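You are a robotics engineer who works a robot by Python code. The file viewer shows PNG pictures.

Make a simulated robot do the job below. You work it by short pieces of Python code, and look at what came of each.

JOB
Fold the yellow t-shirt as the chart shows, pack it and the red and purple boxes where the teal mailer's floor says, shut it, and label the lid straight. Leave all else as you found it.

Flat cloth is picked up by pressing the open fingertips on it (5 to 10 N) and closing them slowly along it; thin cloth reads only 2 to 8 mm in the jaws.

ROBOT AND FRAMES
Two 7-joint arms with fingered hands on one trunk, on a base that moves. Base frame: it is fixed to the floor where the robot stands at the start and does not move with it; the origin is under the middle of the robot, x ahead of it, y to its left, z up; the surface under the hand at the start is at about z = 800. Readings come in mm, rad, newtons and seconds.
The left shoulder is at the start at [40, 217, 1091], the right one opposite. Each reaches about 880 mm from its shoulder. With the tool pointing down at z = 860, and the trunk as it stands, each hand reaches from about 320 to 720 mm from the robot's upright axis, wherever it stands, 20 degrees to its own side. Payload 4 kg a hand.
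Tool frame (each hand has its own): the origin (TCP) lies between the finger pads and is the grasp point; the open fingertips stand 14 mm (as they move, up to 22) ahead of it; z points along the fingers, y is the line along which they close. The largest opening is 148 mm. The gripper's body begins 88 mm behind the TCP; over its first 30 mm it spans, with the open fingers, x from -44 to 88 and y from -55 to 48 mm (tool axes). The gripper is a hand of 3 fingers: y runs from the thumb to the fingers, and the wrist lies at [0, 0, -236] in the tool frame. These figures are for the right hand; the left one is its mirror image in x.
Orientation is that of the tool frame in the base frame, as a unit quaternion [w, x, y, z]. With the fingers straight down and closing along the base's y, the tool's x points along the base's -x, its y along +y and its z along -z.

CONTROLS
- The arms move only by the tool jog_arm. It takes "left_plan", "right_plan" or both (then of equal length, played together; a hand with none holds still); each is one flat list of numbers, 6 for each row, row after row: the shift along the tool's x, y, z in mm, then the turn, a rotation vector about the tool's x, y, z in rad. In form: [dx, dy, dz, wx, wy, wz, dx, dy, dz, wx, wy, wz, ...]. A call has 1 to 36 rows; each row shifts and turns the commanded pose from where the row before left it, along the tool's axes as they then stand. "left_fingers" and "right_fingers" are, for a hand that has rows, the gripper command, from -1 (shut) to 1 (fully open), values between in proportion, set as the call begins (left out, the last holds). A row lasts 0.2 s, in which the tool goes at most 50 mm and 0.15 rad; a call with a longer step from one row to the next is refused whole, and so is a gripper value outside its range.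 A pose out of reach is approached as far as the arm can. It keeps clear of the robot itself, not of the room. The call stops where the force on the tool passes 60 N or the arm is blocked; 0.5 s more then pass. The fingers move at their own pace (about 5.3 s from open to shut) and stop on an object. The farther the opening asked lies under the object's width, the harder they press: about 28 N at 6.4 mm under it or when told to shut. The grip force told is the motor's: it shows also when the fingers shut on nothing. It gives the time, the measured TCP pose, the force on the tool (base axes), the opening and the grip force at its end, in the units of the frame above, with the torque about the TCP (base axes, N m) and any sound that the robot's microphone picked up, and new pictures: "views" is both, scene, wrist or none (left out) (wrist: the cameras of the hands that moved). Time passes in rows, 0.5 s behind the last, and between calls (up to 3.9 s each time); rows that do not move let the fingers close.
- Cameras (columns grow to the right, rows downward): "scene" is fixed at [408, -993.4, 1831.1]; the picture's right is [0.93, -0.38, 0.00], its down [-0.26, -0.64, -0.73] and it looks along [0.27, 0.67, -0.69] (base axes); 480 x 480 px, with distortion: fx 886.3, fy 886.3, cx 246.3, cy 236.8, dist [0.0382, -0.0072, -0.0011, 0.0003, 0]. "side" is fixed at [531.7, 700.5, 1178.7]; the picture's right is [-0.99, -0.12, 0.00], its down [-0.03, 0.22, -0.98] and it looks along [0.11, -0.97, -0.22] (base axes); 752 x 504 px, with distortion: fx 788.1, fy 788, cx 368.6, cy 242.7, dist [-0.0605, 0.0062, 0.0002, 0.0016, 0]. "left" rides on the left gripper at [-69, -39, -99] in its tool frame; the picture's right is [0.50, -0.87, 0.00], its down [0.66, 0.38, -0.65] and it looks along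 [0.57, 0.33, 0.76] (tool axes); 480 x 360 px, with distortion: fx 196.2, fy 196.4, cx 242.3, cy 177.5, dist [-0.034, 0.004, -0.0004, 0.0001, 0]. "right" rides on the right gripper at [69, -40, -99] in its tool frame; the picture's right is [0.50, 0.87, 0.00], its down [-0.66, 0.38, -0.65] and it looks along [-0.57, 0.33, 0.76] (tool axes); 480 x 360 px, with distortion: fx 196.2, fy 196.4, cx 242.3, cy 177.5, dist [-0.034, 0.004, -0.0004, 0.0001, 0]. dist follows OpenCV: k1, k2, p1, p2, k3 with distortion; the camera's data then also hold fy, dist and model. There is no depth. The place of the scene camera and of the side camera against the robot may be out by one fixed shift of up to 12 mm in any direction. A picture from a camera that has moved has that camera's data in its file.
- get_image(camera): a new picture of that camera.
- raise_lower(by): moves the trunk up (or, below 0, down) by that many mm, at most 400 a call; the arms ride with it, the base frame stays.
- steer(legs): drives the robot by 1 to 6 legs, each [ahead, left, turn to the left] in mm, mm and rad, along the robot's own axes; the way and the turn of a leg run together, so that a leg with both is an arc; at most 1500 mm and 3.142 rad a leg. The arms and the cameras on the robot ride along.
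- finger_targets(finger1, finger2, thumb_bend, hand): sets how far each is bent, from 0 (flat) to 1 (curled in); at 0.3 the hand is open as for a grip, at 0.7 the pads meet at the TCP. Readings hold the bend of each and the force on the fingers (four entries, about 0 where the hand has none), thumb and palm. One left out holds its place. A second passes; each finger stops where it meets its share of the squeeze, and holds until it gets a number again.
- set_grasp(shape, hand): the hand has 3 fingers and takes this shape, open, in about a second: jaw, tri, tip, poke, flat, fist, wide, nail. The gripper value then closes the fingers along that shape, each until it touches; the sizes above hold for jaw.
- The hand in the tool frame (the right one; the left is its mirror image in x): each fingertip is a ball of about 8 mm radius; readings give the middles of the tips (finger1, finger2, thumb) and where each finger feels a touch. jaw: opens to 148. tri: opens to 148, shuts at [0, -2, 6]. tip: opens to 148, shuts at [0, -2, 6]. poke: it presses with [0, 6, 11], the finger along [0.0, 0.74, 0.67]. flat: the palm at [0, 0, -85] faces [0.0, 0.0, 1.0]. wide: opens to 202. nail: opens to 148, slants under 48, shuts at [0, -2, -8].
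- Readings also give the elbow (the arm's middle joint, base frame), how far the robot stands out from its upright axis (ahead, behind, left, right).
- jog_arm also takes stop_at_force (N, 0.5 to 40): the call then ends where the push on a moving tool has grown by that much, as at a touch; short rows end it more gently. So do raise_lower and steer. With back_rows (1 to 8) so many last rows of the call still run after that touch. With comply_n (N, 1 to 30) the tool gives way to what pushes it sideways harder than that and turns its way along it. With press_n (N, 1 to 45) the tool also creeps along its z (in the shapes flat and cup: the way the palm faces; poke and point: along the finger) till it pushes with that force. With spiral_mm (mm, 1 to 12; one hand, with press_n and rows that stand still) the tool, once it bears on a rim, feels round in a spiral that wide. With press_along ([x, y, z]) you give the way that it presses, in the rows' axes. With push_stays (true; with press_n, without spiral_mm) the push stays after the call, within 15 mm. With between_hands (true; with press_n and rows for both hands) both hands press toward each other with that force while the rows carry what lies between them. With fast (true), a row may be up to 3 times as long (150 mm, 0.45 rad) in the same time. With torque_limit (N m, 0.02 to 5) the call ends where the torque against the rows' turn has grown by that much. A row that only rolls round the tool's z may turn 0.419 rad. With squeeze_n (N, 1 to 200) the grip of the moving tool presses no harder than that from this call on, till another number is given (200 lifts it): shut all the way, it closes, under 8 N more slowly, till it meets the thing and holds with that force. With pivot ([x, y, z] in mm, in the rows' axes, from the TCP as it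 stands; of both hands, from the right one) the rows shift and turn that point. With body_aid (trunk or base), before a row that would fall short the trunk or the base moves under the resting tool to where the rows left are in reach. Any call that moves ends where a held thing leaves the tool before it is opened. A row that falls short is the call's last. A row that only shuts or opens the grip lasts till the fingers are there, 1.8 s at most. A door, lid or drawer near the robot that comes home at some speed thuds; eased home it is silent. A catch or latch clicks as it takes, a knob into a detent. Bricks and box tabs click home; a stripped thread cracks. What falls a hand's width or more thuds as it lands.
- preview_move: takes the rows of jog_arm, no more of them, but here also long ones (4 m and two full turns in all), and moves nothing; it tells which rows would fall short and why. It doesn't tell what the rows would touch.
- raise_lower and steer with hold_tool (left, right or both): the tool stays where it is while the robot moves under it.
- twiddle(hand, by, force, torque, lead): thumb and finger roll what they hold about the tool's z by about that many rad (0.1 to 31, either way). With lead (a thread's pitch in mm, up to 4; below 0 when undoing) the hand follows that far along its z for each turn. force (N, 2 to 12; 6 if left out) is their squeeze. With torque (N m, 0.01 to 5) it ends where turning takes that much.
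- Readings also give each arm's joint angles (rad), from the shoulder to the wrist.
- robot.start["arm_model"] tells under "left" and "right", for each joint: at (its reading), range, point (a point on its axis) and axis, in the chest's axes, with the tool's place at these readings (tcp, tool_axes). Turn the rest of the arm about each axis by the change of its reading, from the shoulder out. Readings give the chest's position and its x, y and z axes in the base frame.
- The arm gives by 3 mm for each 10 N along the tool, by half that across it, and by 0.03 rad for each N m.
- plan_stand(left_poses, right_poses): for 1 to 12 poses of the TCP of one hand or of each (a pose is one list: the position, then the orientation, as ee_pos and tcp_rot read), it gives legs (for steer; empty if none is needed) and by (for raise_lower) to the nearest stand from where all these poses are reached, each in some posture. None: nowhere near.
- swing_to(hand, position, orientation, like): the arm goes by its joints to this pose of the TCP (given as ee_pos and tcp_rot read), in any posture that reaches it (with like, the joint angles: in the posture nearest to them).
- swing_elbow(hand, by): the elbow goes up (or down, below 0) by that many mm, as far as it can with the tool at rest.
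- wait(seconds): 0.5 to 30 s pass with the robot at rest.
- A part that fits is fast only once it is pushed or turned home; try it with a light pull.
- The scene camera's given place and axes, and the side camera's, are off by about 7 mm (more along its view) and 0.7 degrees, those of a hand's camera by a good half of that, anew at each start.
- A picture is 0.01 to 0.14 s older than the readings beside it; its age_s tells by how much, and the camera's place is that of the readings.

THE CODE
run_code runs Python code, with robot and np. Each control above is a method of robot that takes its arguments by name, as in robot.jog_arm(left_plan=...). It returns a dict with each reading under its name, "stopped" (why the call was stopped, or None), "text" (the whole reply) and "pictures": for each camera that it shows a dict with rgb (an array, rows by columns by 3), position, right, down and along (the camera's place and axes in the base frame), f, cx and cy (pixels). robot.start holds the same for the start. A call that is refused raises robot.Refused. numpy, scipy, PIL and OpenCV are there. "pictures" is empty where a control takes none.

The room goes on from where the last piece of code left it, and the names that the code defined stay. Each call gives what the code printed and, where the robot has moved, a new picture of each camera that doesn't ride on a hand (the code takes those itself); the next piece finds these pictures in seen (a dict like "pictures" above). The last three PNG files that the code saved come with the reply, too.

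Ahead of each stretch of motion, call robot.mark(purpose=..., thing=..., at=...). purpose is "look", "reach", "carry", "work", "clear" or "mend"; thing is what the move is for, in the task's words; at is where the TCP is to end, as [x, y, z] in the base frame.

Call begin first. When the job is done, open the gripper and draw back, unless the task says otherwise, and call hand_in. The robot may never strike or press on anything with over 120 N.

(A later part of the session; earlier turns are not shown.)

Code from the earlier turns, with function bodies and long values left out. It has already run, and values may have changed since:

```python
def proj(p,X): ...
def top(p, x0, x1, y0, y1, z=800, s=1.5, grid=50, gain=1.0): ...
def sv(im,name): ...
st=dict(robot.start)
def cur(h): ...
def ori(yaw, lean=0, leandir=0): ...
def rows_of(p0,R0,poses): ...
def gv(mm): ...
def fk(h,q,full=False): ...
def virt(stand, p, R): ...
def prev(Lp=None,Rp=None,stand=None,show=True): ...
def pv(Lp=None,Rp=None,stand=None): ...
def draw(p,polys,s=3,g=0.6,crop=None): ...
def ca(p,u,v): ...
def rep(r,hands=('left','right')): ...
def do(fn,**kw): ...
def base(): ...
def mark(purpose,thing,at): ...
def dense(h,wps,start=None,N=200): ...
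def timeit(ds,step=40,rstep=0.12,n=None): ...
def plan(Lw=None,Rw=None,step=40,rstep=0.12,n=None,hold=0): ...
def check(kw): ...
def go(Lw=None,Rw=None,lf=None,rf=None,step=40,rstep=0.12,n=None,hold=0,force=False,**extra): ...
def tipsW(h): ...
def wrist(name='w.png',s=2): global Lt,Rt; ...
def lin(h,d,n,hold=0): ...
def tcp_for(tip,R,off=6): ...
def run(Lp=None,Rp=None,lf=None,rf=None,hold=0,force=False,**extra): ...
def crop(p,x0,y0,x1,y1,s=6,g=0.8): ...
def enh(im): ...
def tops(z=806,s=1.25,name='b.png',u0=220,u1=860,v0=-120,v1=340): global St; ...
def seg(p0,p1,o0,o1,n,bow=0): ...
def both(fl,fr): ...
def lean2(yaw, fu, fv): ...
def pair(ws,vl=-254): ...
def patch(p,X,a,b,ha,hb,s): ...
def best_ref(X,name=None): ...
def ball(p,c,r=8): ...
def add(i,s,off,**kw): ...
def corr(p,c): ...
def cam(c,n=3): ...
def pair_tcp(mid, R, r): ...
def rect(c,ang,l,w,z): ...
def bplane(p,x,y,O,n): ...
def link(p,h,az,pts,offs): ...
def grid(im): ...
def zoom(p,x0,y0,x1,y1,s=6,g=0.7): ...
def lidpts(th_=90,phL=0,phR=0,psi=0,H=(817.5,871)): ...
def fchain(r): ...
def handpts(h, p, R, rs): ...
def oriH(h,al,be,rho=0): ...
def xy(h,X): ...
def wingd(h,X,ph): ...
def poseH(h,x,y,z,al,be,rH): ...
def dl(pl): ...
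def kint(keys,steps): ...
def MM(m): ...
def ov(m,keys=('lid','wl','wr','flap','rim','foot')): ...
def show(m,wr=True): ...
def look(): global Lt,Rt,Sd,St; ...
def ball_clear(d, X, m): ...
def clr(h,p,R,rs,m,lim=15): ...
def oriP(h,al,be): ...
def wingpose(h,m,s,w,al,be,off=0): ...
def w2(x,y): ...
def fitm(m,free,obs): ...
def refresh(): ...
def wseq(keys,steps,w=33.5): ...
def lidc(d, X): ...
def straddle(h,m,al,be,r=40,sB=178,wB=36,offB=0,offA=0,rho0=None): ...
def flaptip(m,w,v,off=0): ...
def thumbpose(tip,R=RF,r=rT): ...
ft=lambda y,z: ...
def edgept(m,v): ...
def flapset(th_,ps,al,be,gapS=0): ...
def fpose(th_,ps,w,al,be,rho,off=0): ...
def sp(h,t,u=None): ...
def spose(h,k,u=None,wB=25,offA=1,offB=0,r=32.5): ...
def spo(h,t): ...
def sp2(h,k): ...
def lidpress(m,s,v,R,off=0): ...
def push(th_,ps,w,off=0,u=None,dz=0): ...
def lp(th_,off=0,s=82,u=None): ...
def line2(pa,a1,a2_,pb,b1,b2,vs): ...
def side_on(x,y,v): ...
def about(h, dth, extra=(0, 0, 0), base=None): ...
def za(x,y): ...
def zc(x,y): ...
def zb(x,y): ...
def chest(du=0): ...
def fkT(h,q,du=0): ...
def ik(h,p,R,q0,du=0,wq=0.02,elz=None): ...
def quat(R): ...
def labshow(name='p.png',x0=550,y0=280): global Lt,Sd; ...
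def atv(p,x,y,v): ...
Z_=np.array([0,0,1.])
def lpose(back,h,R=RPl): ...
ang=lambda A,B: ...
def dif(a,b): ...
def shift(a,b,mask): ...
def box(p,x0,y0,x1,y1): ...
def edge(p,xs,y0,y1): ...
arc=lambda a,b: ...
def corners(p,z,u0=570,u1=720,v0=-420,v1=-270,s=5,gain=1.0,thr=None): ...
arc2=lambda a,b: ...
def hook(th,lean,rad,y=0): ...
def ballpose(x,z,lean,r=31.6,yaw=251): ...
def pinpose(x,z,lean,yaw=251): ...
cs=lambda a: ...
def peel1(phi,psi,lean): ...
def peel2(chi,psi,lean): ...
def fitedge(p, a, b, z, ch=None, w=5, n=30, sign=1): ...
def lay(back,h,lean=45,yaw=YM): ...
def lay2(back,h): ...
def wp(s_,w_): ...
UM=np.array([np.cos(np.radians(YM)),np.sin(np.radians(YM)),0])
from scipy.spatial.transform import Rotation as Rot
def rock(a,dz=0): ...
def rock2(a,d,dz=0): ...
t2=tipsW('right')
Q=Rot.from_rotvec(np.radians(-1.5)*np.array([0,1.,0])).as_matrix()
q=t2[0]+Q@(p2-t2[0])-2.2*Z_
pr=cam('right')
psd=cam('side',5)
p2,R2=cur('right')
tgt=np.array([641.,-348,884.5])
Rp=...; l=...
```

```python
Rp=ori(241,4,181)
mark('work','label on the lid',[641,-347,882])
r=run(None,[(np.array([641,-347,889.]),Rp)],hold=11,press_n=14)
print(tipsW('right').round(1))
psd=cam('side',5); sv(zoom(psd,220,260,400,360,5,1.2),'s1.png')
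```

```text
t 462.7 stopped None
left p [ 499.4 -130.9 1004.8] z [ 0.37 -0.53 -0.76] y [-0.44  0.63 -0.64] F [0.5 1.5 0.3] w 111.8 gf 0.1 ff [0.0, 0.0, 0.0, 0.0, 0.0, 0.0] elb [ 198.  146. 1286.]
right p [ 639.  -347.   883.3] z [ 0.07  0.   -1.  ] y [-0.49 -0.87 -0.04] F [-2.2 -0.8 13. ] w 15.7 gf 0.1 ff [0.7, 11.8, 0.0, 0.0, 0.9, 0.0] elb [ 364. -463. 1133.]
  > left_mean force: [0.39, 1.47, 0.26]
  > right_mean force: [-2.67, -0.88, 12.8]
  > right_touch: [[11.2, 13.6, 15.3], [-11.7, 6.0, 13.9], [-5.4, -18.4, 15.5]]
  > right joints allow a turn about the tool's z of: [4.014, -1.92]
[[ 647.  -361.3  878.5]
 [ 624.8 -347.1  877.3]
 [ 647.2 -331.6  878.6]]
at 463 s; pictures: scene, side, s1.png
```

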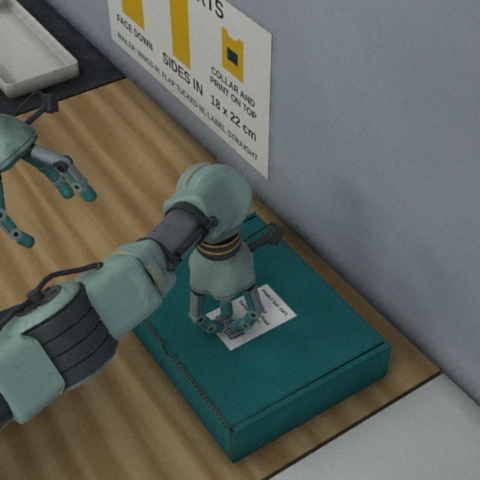

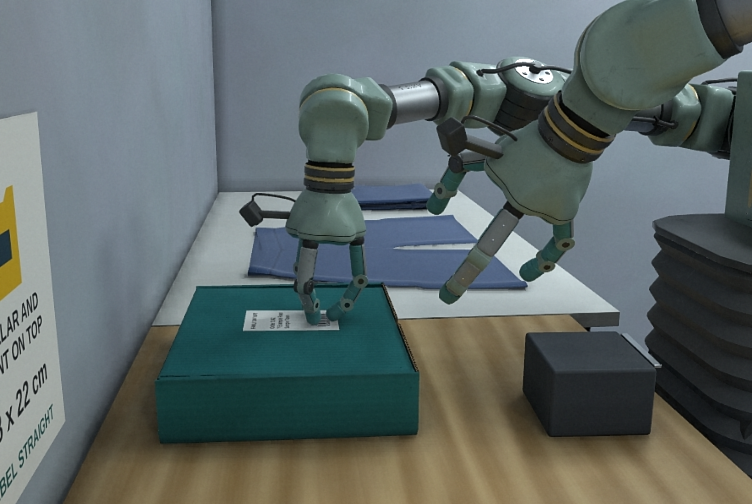

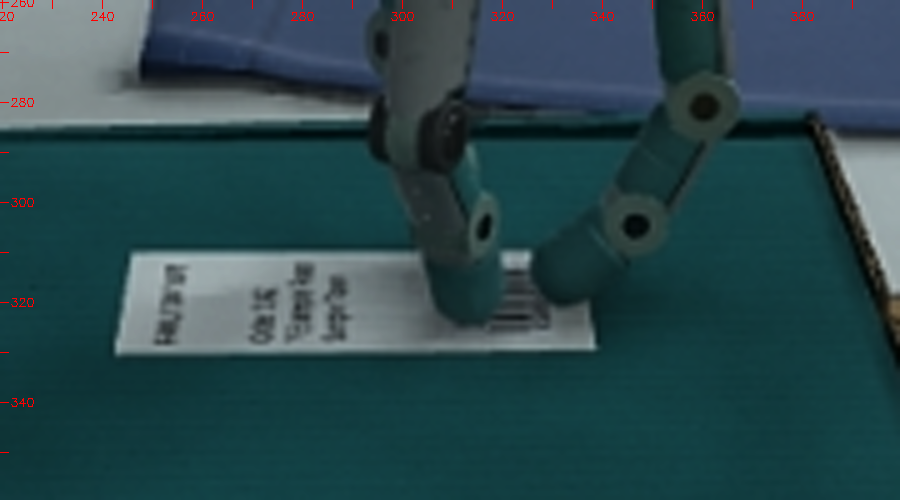

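```python
p2,R2=cur('right')
mark('clear','label on the lid',p2+30*Z_-10*UM)
r=run(None,[(p2+5*Z_,R2),(p2+14*Z_-2*UM,R2),(p2+30*Z_-10*UM,R2)])
psd=cam('side',8); sv(zoom(psd,220,260,400,360,5,1.2),'s1.png')
pr=cam('right'); sv(zoom(pr,0,0,480,360,2,1.2),'r1.png')
```

```text
t 464.3 stopped None
left p [ 500.1 -130.8 1004.4] z [ 0.37 -0.53 -0.76] y [-0.44  0.63 -0.64] F [0.8 1.6 0.2] w 111.8 gf 0.1 ff [0.0, 0.1, 0.0, 0.0, 0.0, 0.0] elb [ 197.  146. 1287.]
right p [ 629.1 -347.3  905.4] z [ 0.07 -0.   -1.  ] y [-0.48 -0.87 -0.03] F [-0.1 -0.7 -1. ] w 14.9 gf 0.0 ff [0.0, 0.0, 0.0, 0.1, 0.1, 0.0] elb [ 363. -484. 1162.]
  > right joints allow a turn about the tool's z of: [4.014, -1.92]
at 464 s; pictures: scene, side, s1.png, r1.png
```

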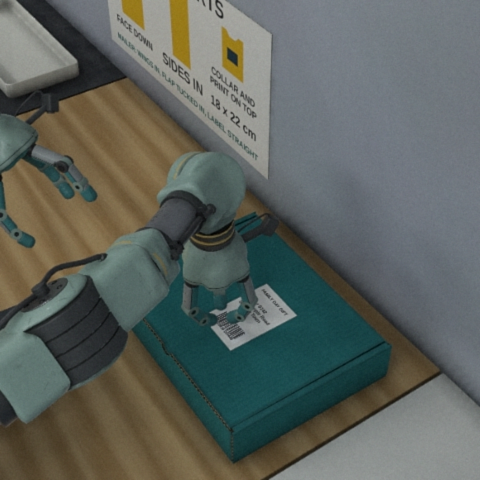

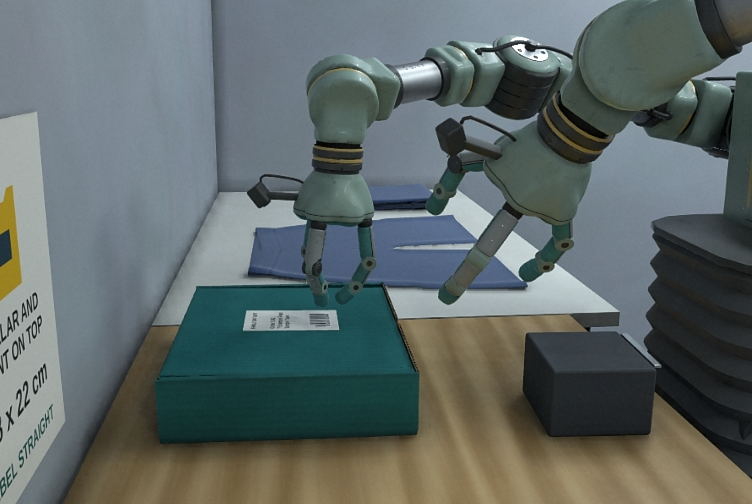

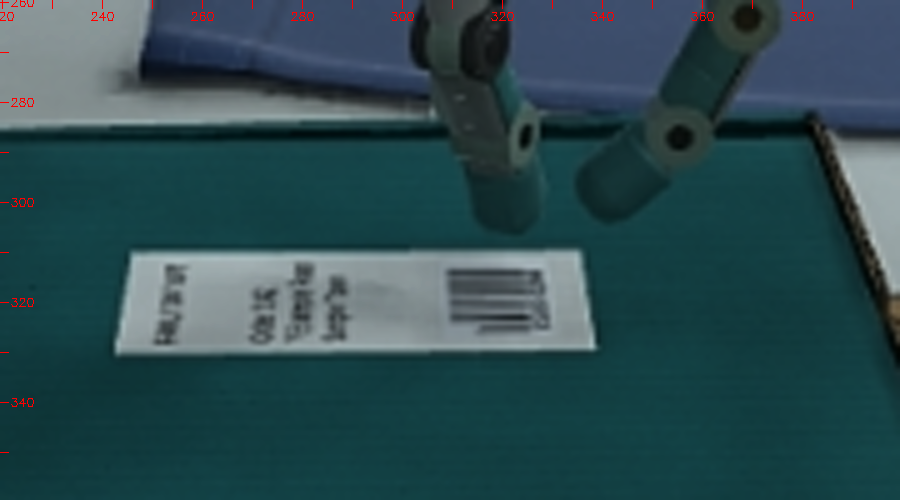

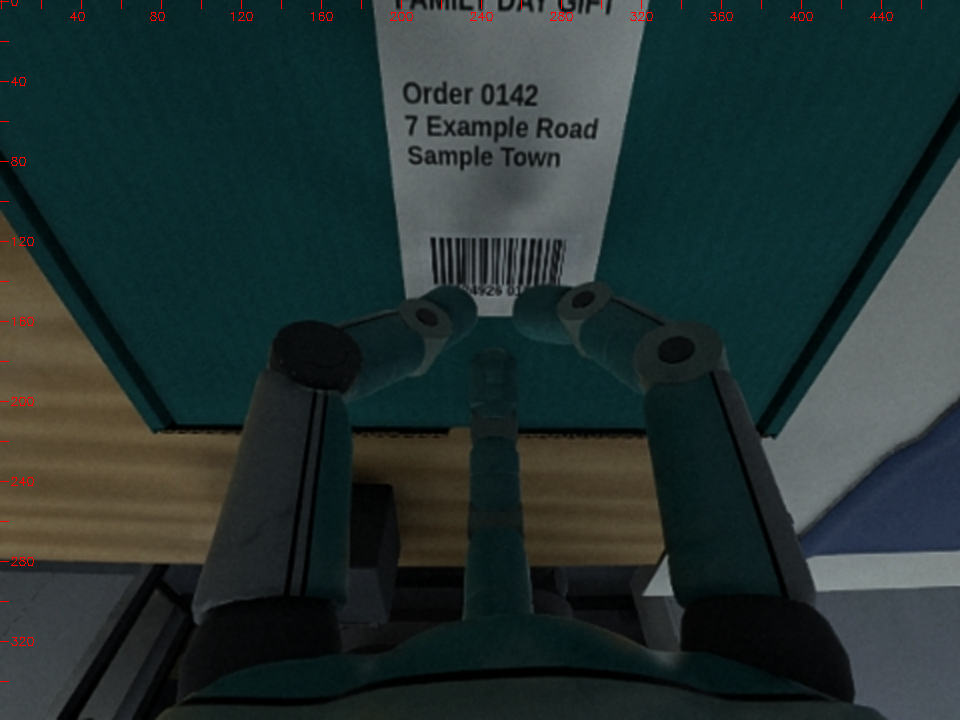

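```python
p2,R2=cur('right')
end=np.array([430,-420,1010.])
mark('clear','teal mailer',end)
r=go(None,[(p2+np.array([-30,-5,40.]),ori(241,8,181)),(end,ori(241,12,181))],rf=148,step=18,hold=2)
psd=cam('side',8); sv(zoom(psd,140,260,460,460,3,1.2),'s1.png')
pr=cam('right',5); sv(zoom(pr,0,0,480,360,2,1.2),'r1.png')
psc=cam('scene',8); sv(top(psc,480,860,-560,-130,z=868,s=2.2,gain=1.3),'c1.png')
```

```text
rows 18
t 468.8 stopped None
left p [ 500.3 -131.2 1004.4] z [ 0.37 -0.53 -0.76] y [-0.44  0.63 -0.64] F [0.4 1.3 0.5] w 111.8 gf 0.1 ff [0.0, 0.0, 0.0, 0.0, 0.0, 0.0] elb [ 197.  146. 1286.]
right p [ 429.5 -420.4 1010.2] z [ 0.21  0.01 -0.98] y [-0.47 -0.87 -0.1 ] F [-0.6 -1.   0.3] w 146.6 gf 0.1 ff [0.0, 0.0, 0.1, 0.0, 0.1, 0.1] elb [ 272. -675. 1302.]
  > left_mean force: [0.24, 1.48, 0.27]
  > right_mean force: [-0.35, -1.16, 0.03]
  > right joints allow a turn about the tool's z of: [3.142, -2.793]
at 469 s; pictures: scene, side, s1.png, r1.png, c1.png
```

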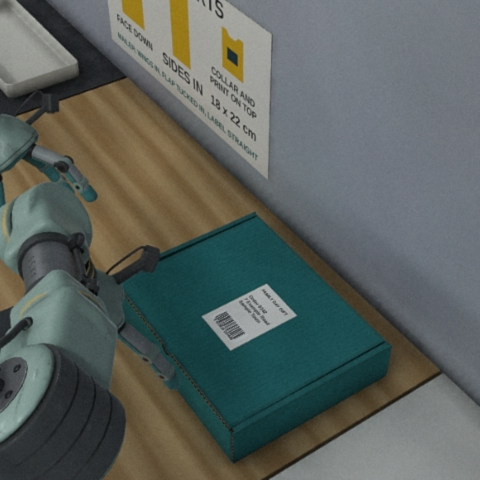

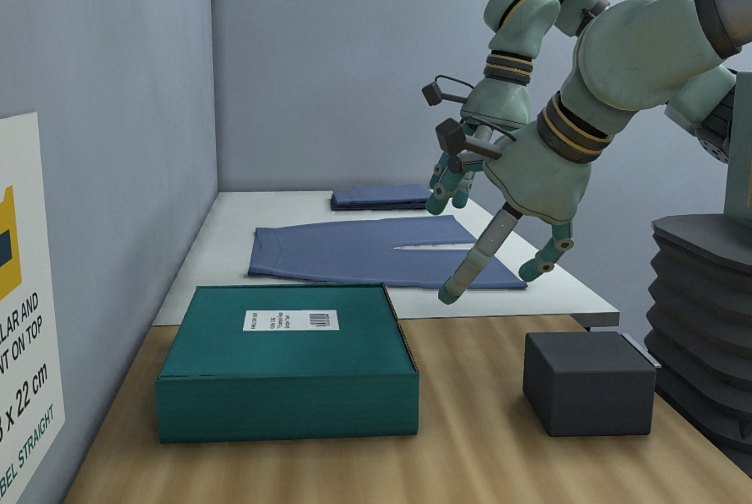

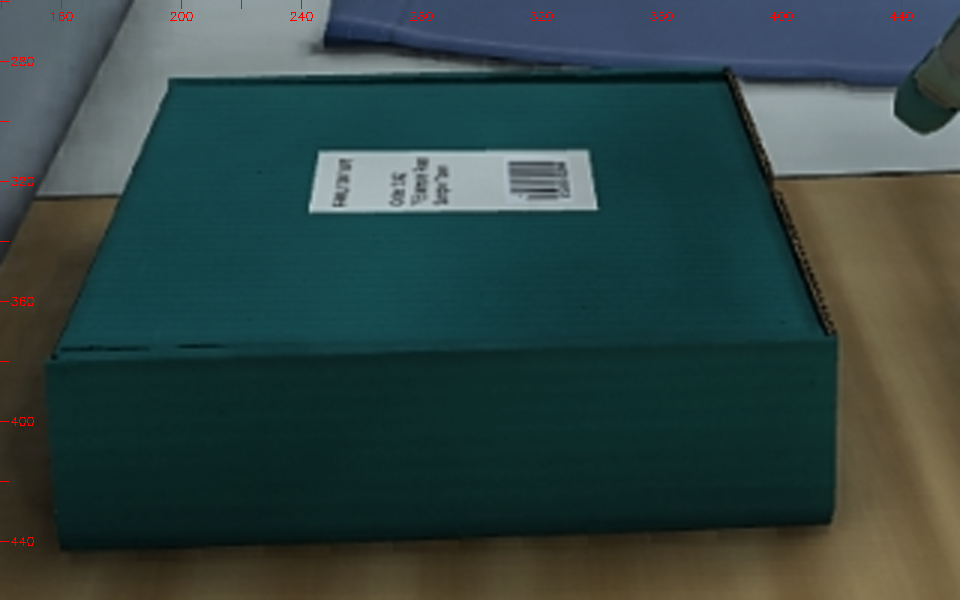

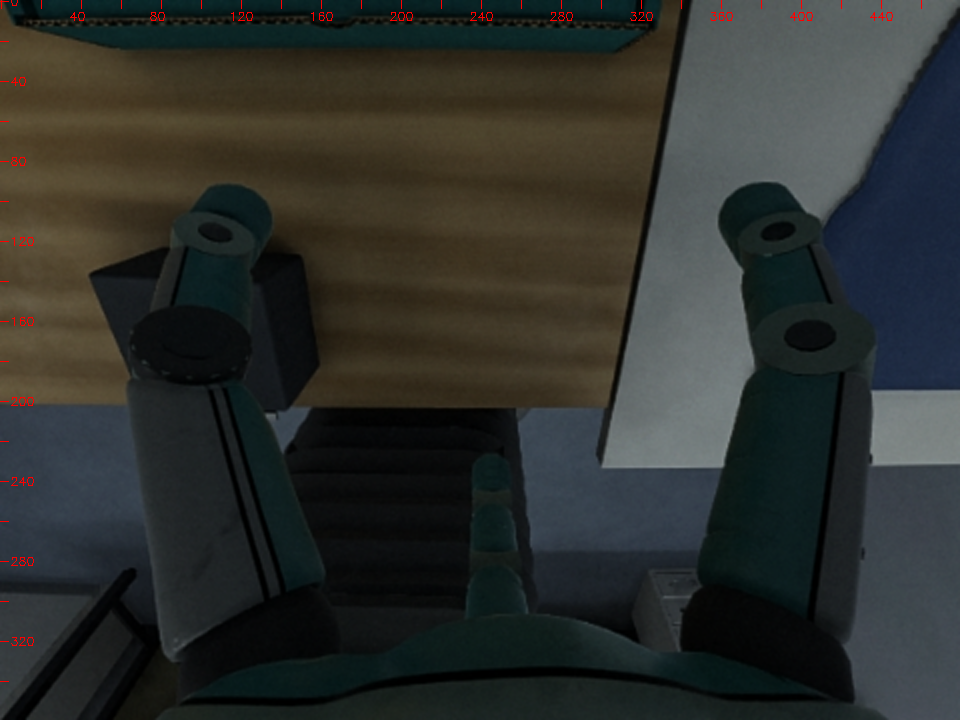

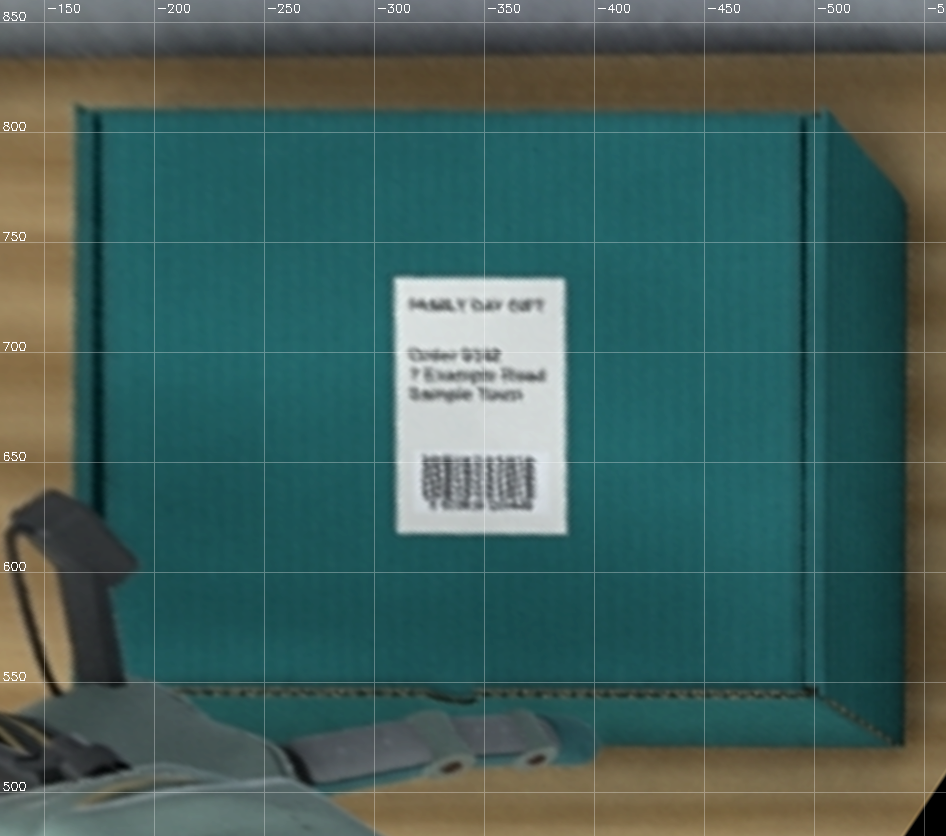

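```python
robot.wait(seconds=3)
psc=cam('scene',10); psd=cam('side',8)
def E(p,a,b,z,**k):
    uv=proj(p,np.array([[*a,z],[*b,z]],float)); return fitedge(p,uv[0],uv[1],z,**k)
print('label L',E(psc,(625,-310),(726,-309),868,w=3))
print('label R',E(psc,(625,-387.5),(726,-386.5),868,w=3))
print('label far',E(psc,(733.5,-316),(733,-380),868,w=3))
print('label near',E(psc,(617.5,-316),(617,-380),868,w=3))
print('mailer far',E(psc,(811,-190),(808,-480),868,w=3))
print('mailer left',E(psc,(660,-164),(800,-164),868,w=3))
pl=cam('left',5)
sv(zoom(pl,0,0,480,360,2,1.2),'l1.png'); sv(zoom(psd,220,260,440,400,4,1.2),'s1.png')
```

```text
label L (array([ 674.9, -309.7,  868. ]), 0.57, 0.07)
label R (array([ 675. , -387.1,  868. ]), 0.4, 0.08)
label far (array([ 733.8, -348.2,  868. ]), -90.35, 0.06)
label near (array([ 617.6, -348.3,  868. ]), -90.26, 0.06)
mailer far (array([ 809.9, -341.2,  868. ]), -90.34, 0.18)
mailer left (array([ 729.1, -163.8,  868. ]), -0.31, 0.11)
at 472 s; pictures: scene, side, l1.png, s1.png
```

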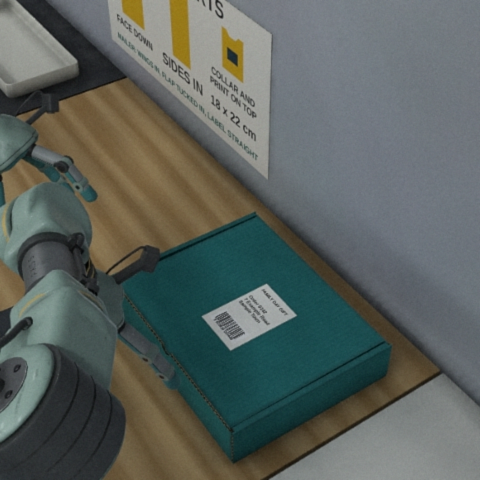

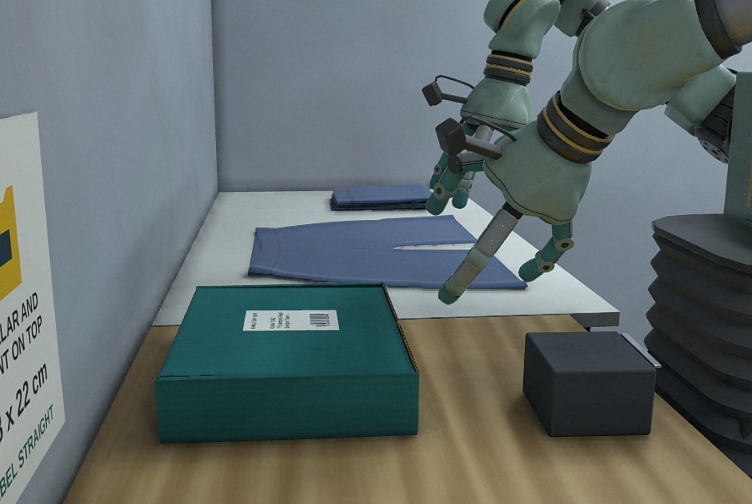

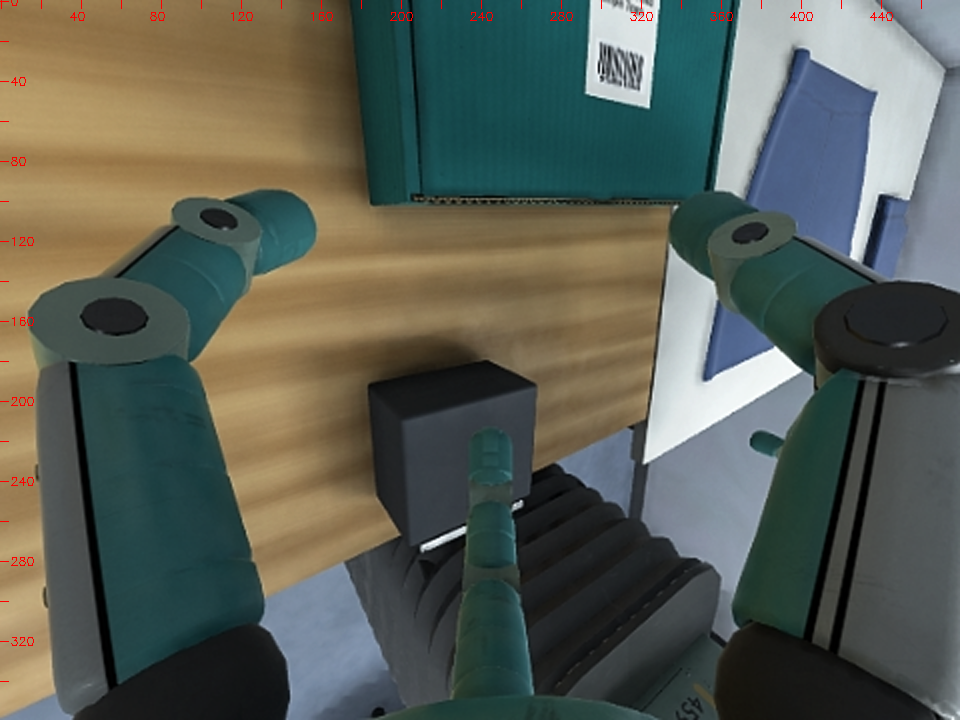

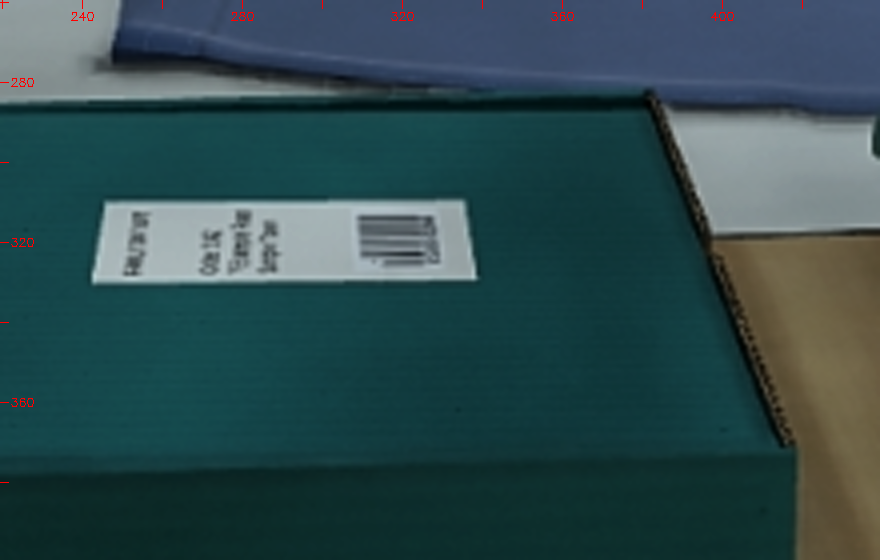

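Request:
hand_in()

```text
Handed in.
```

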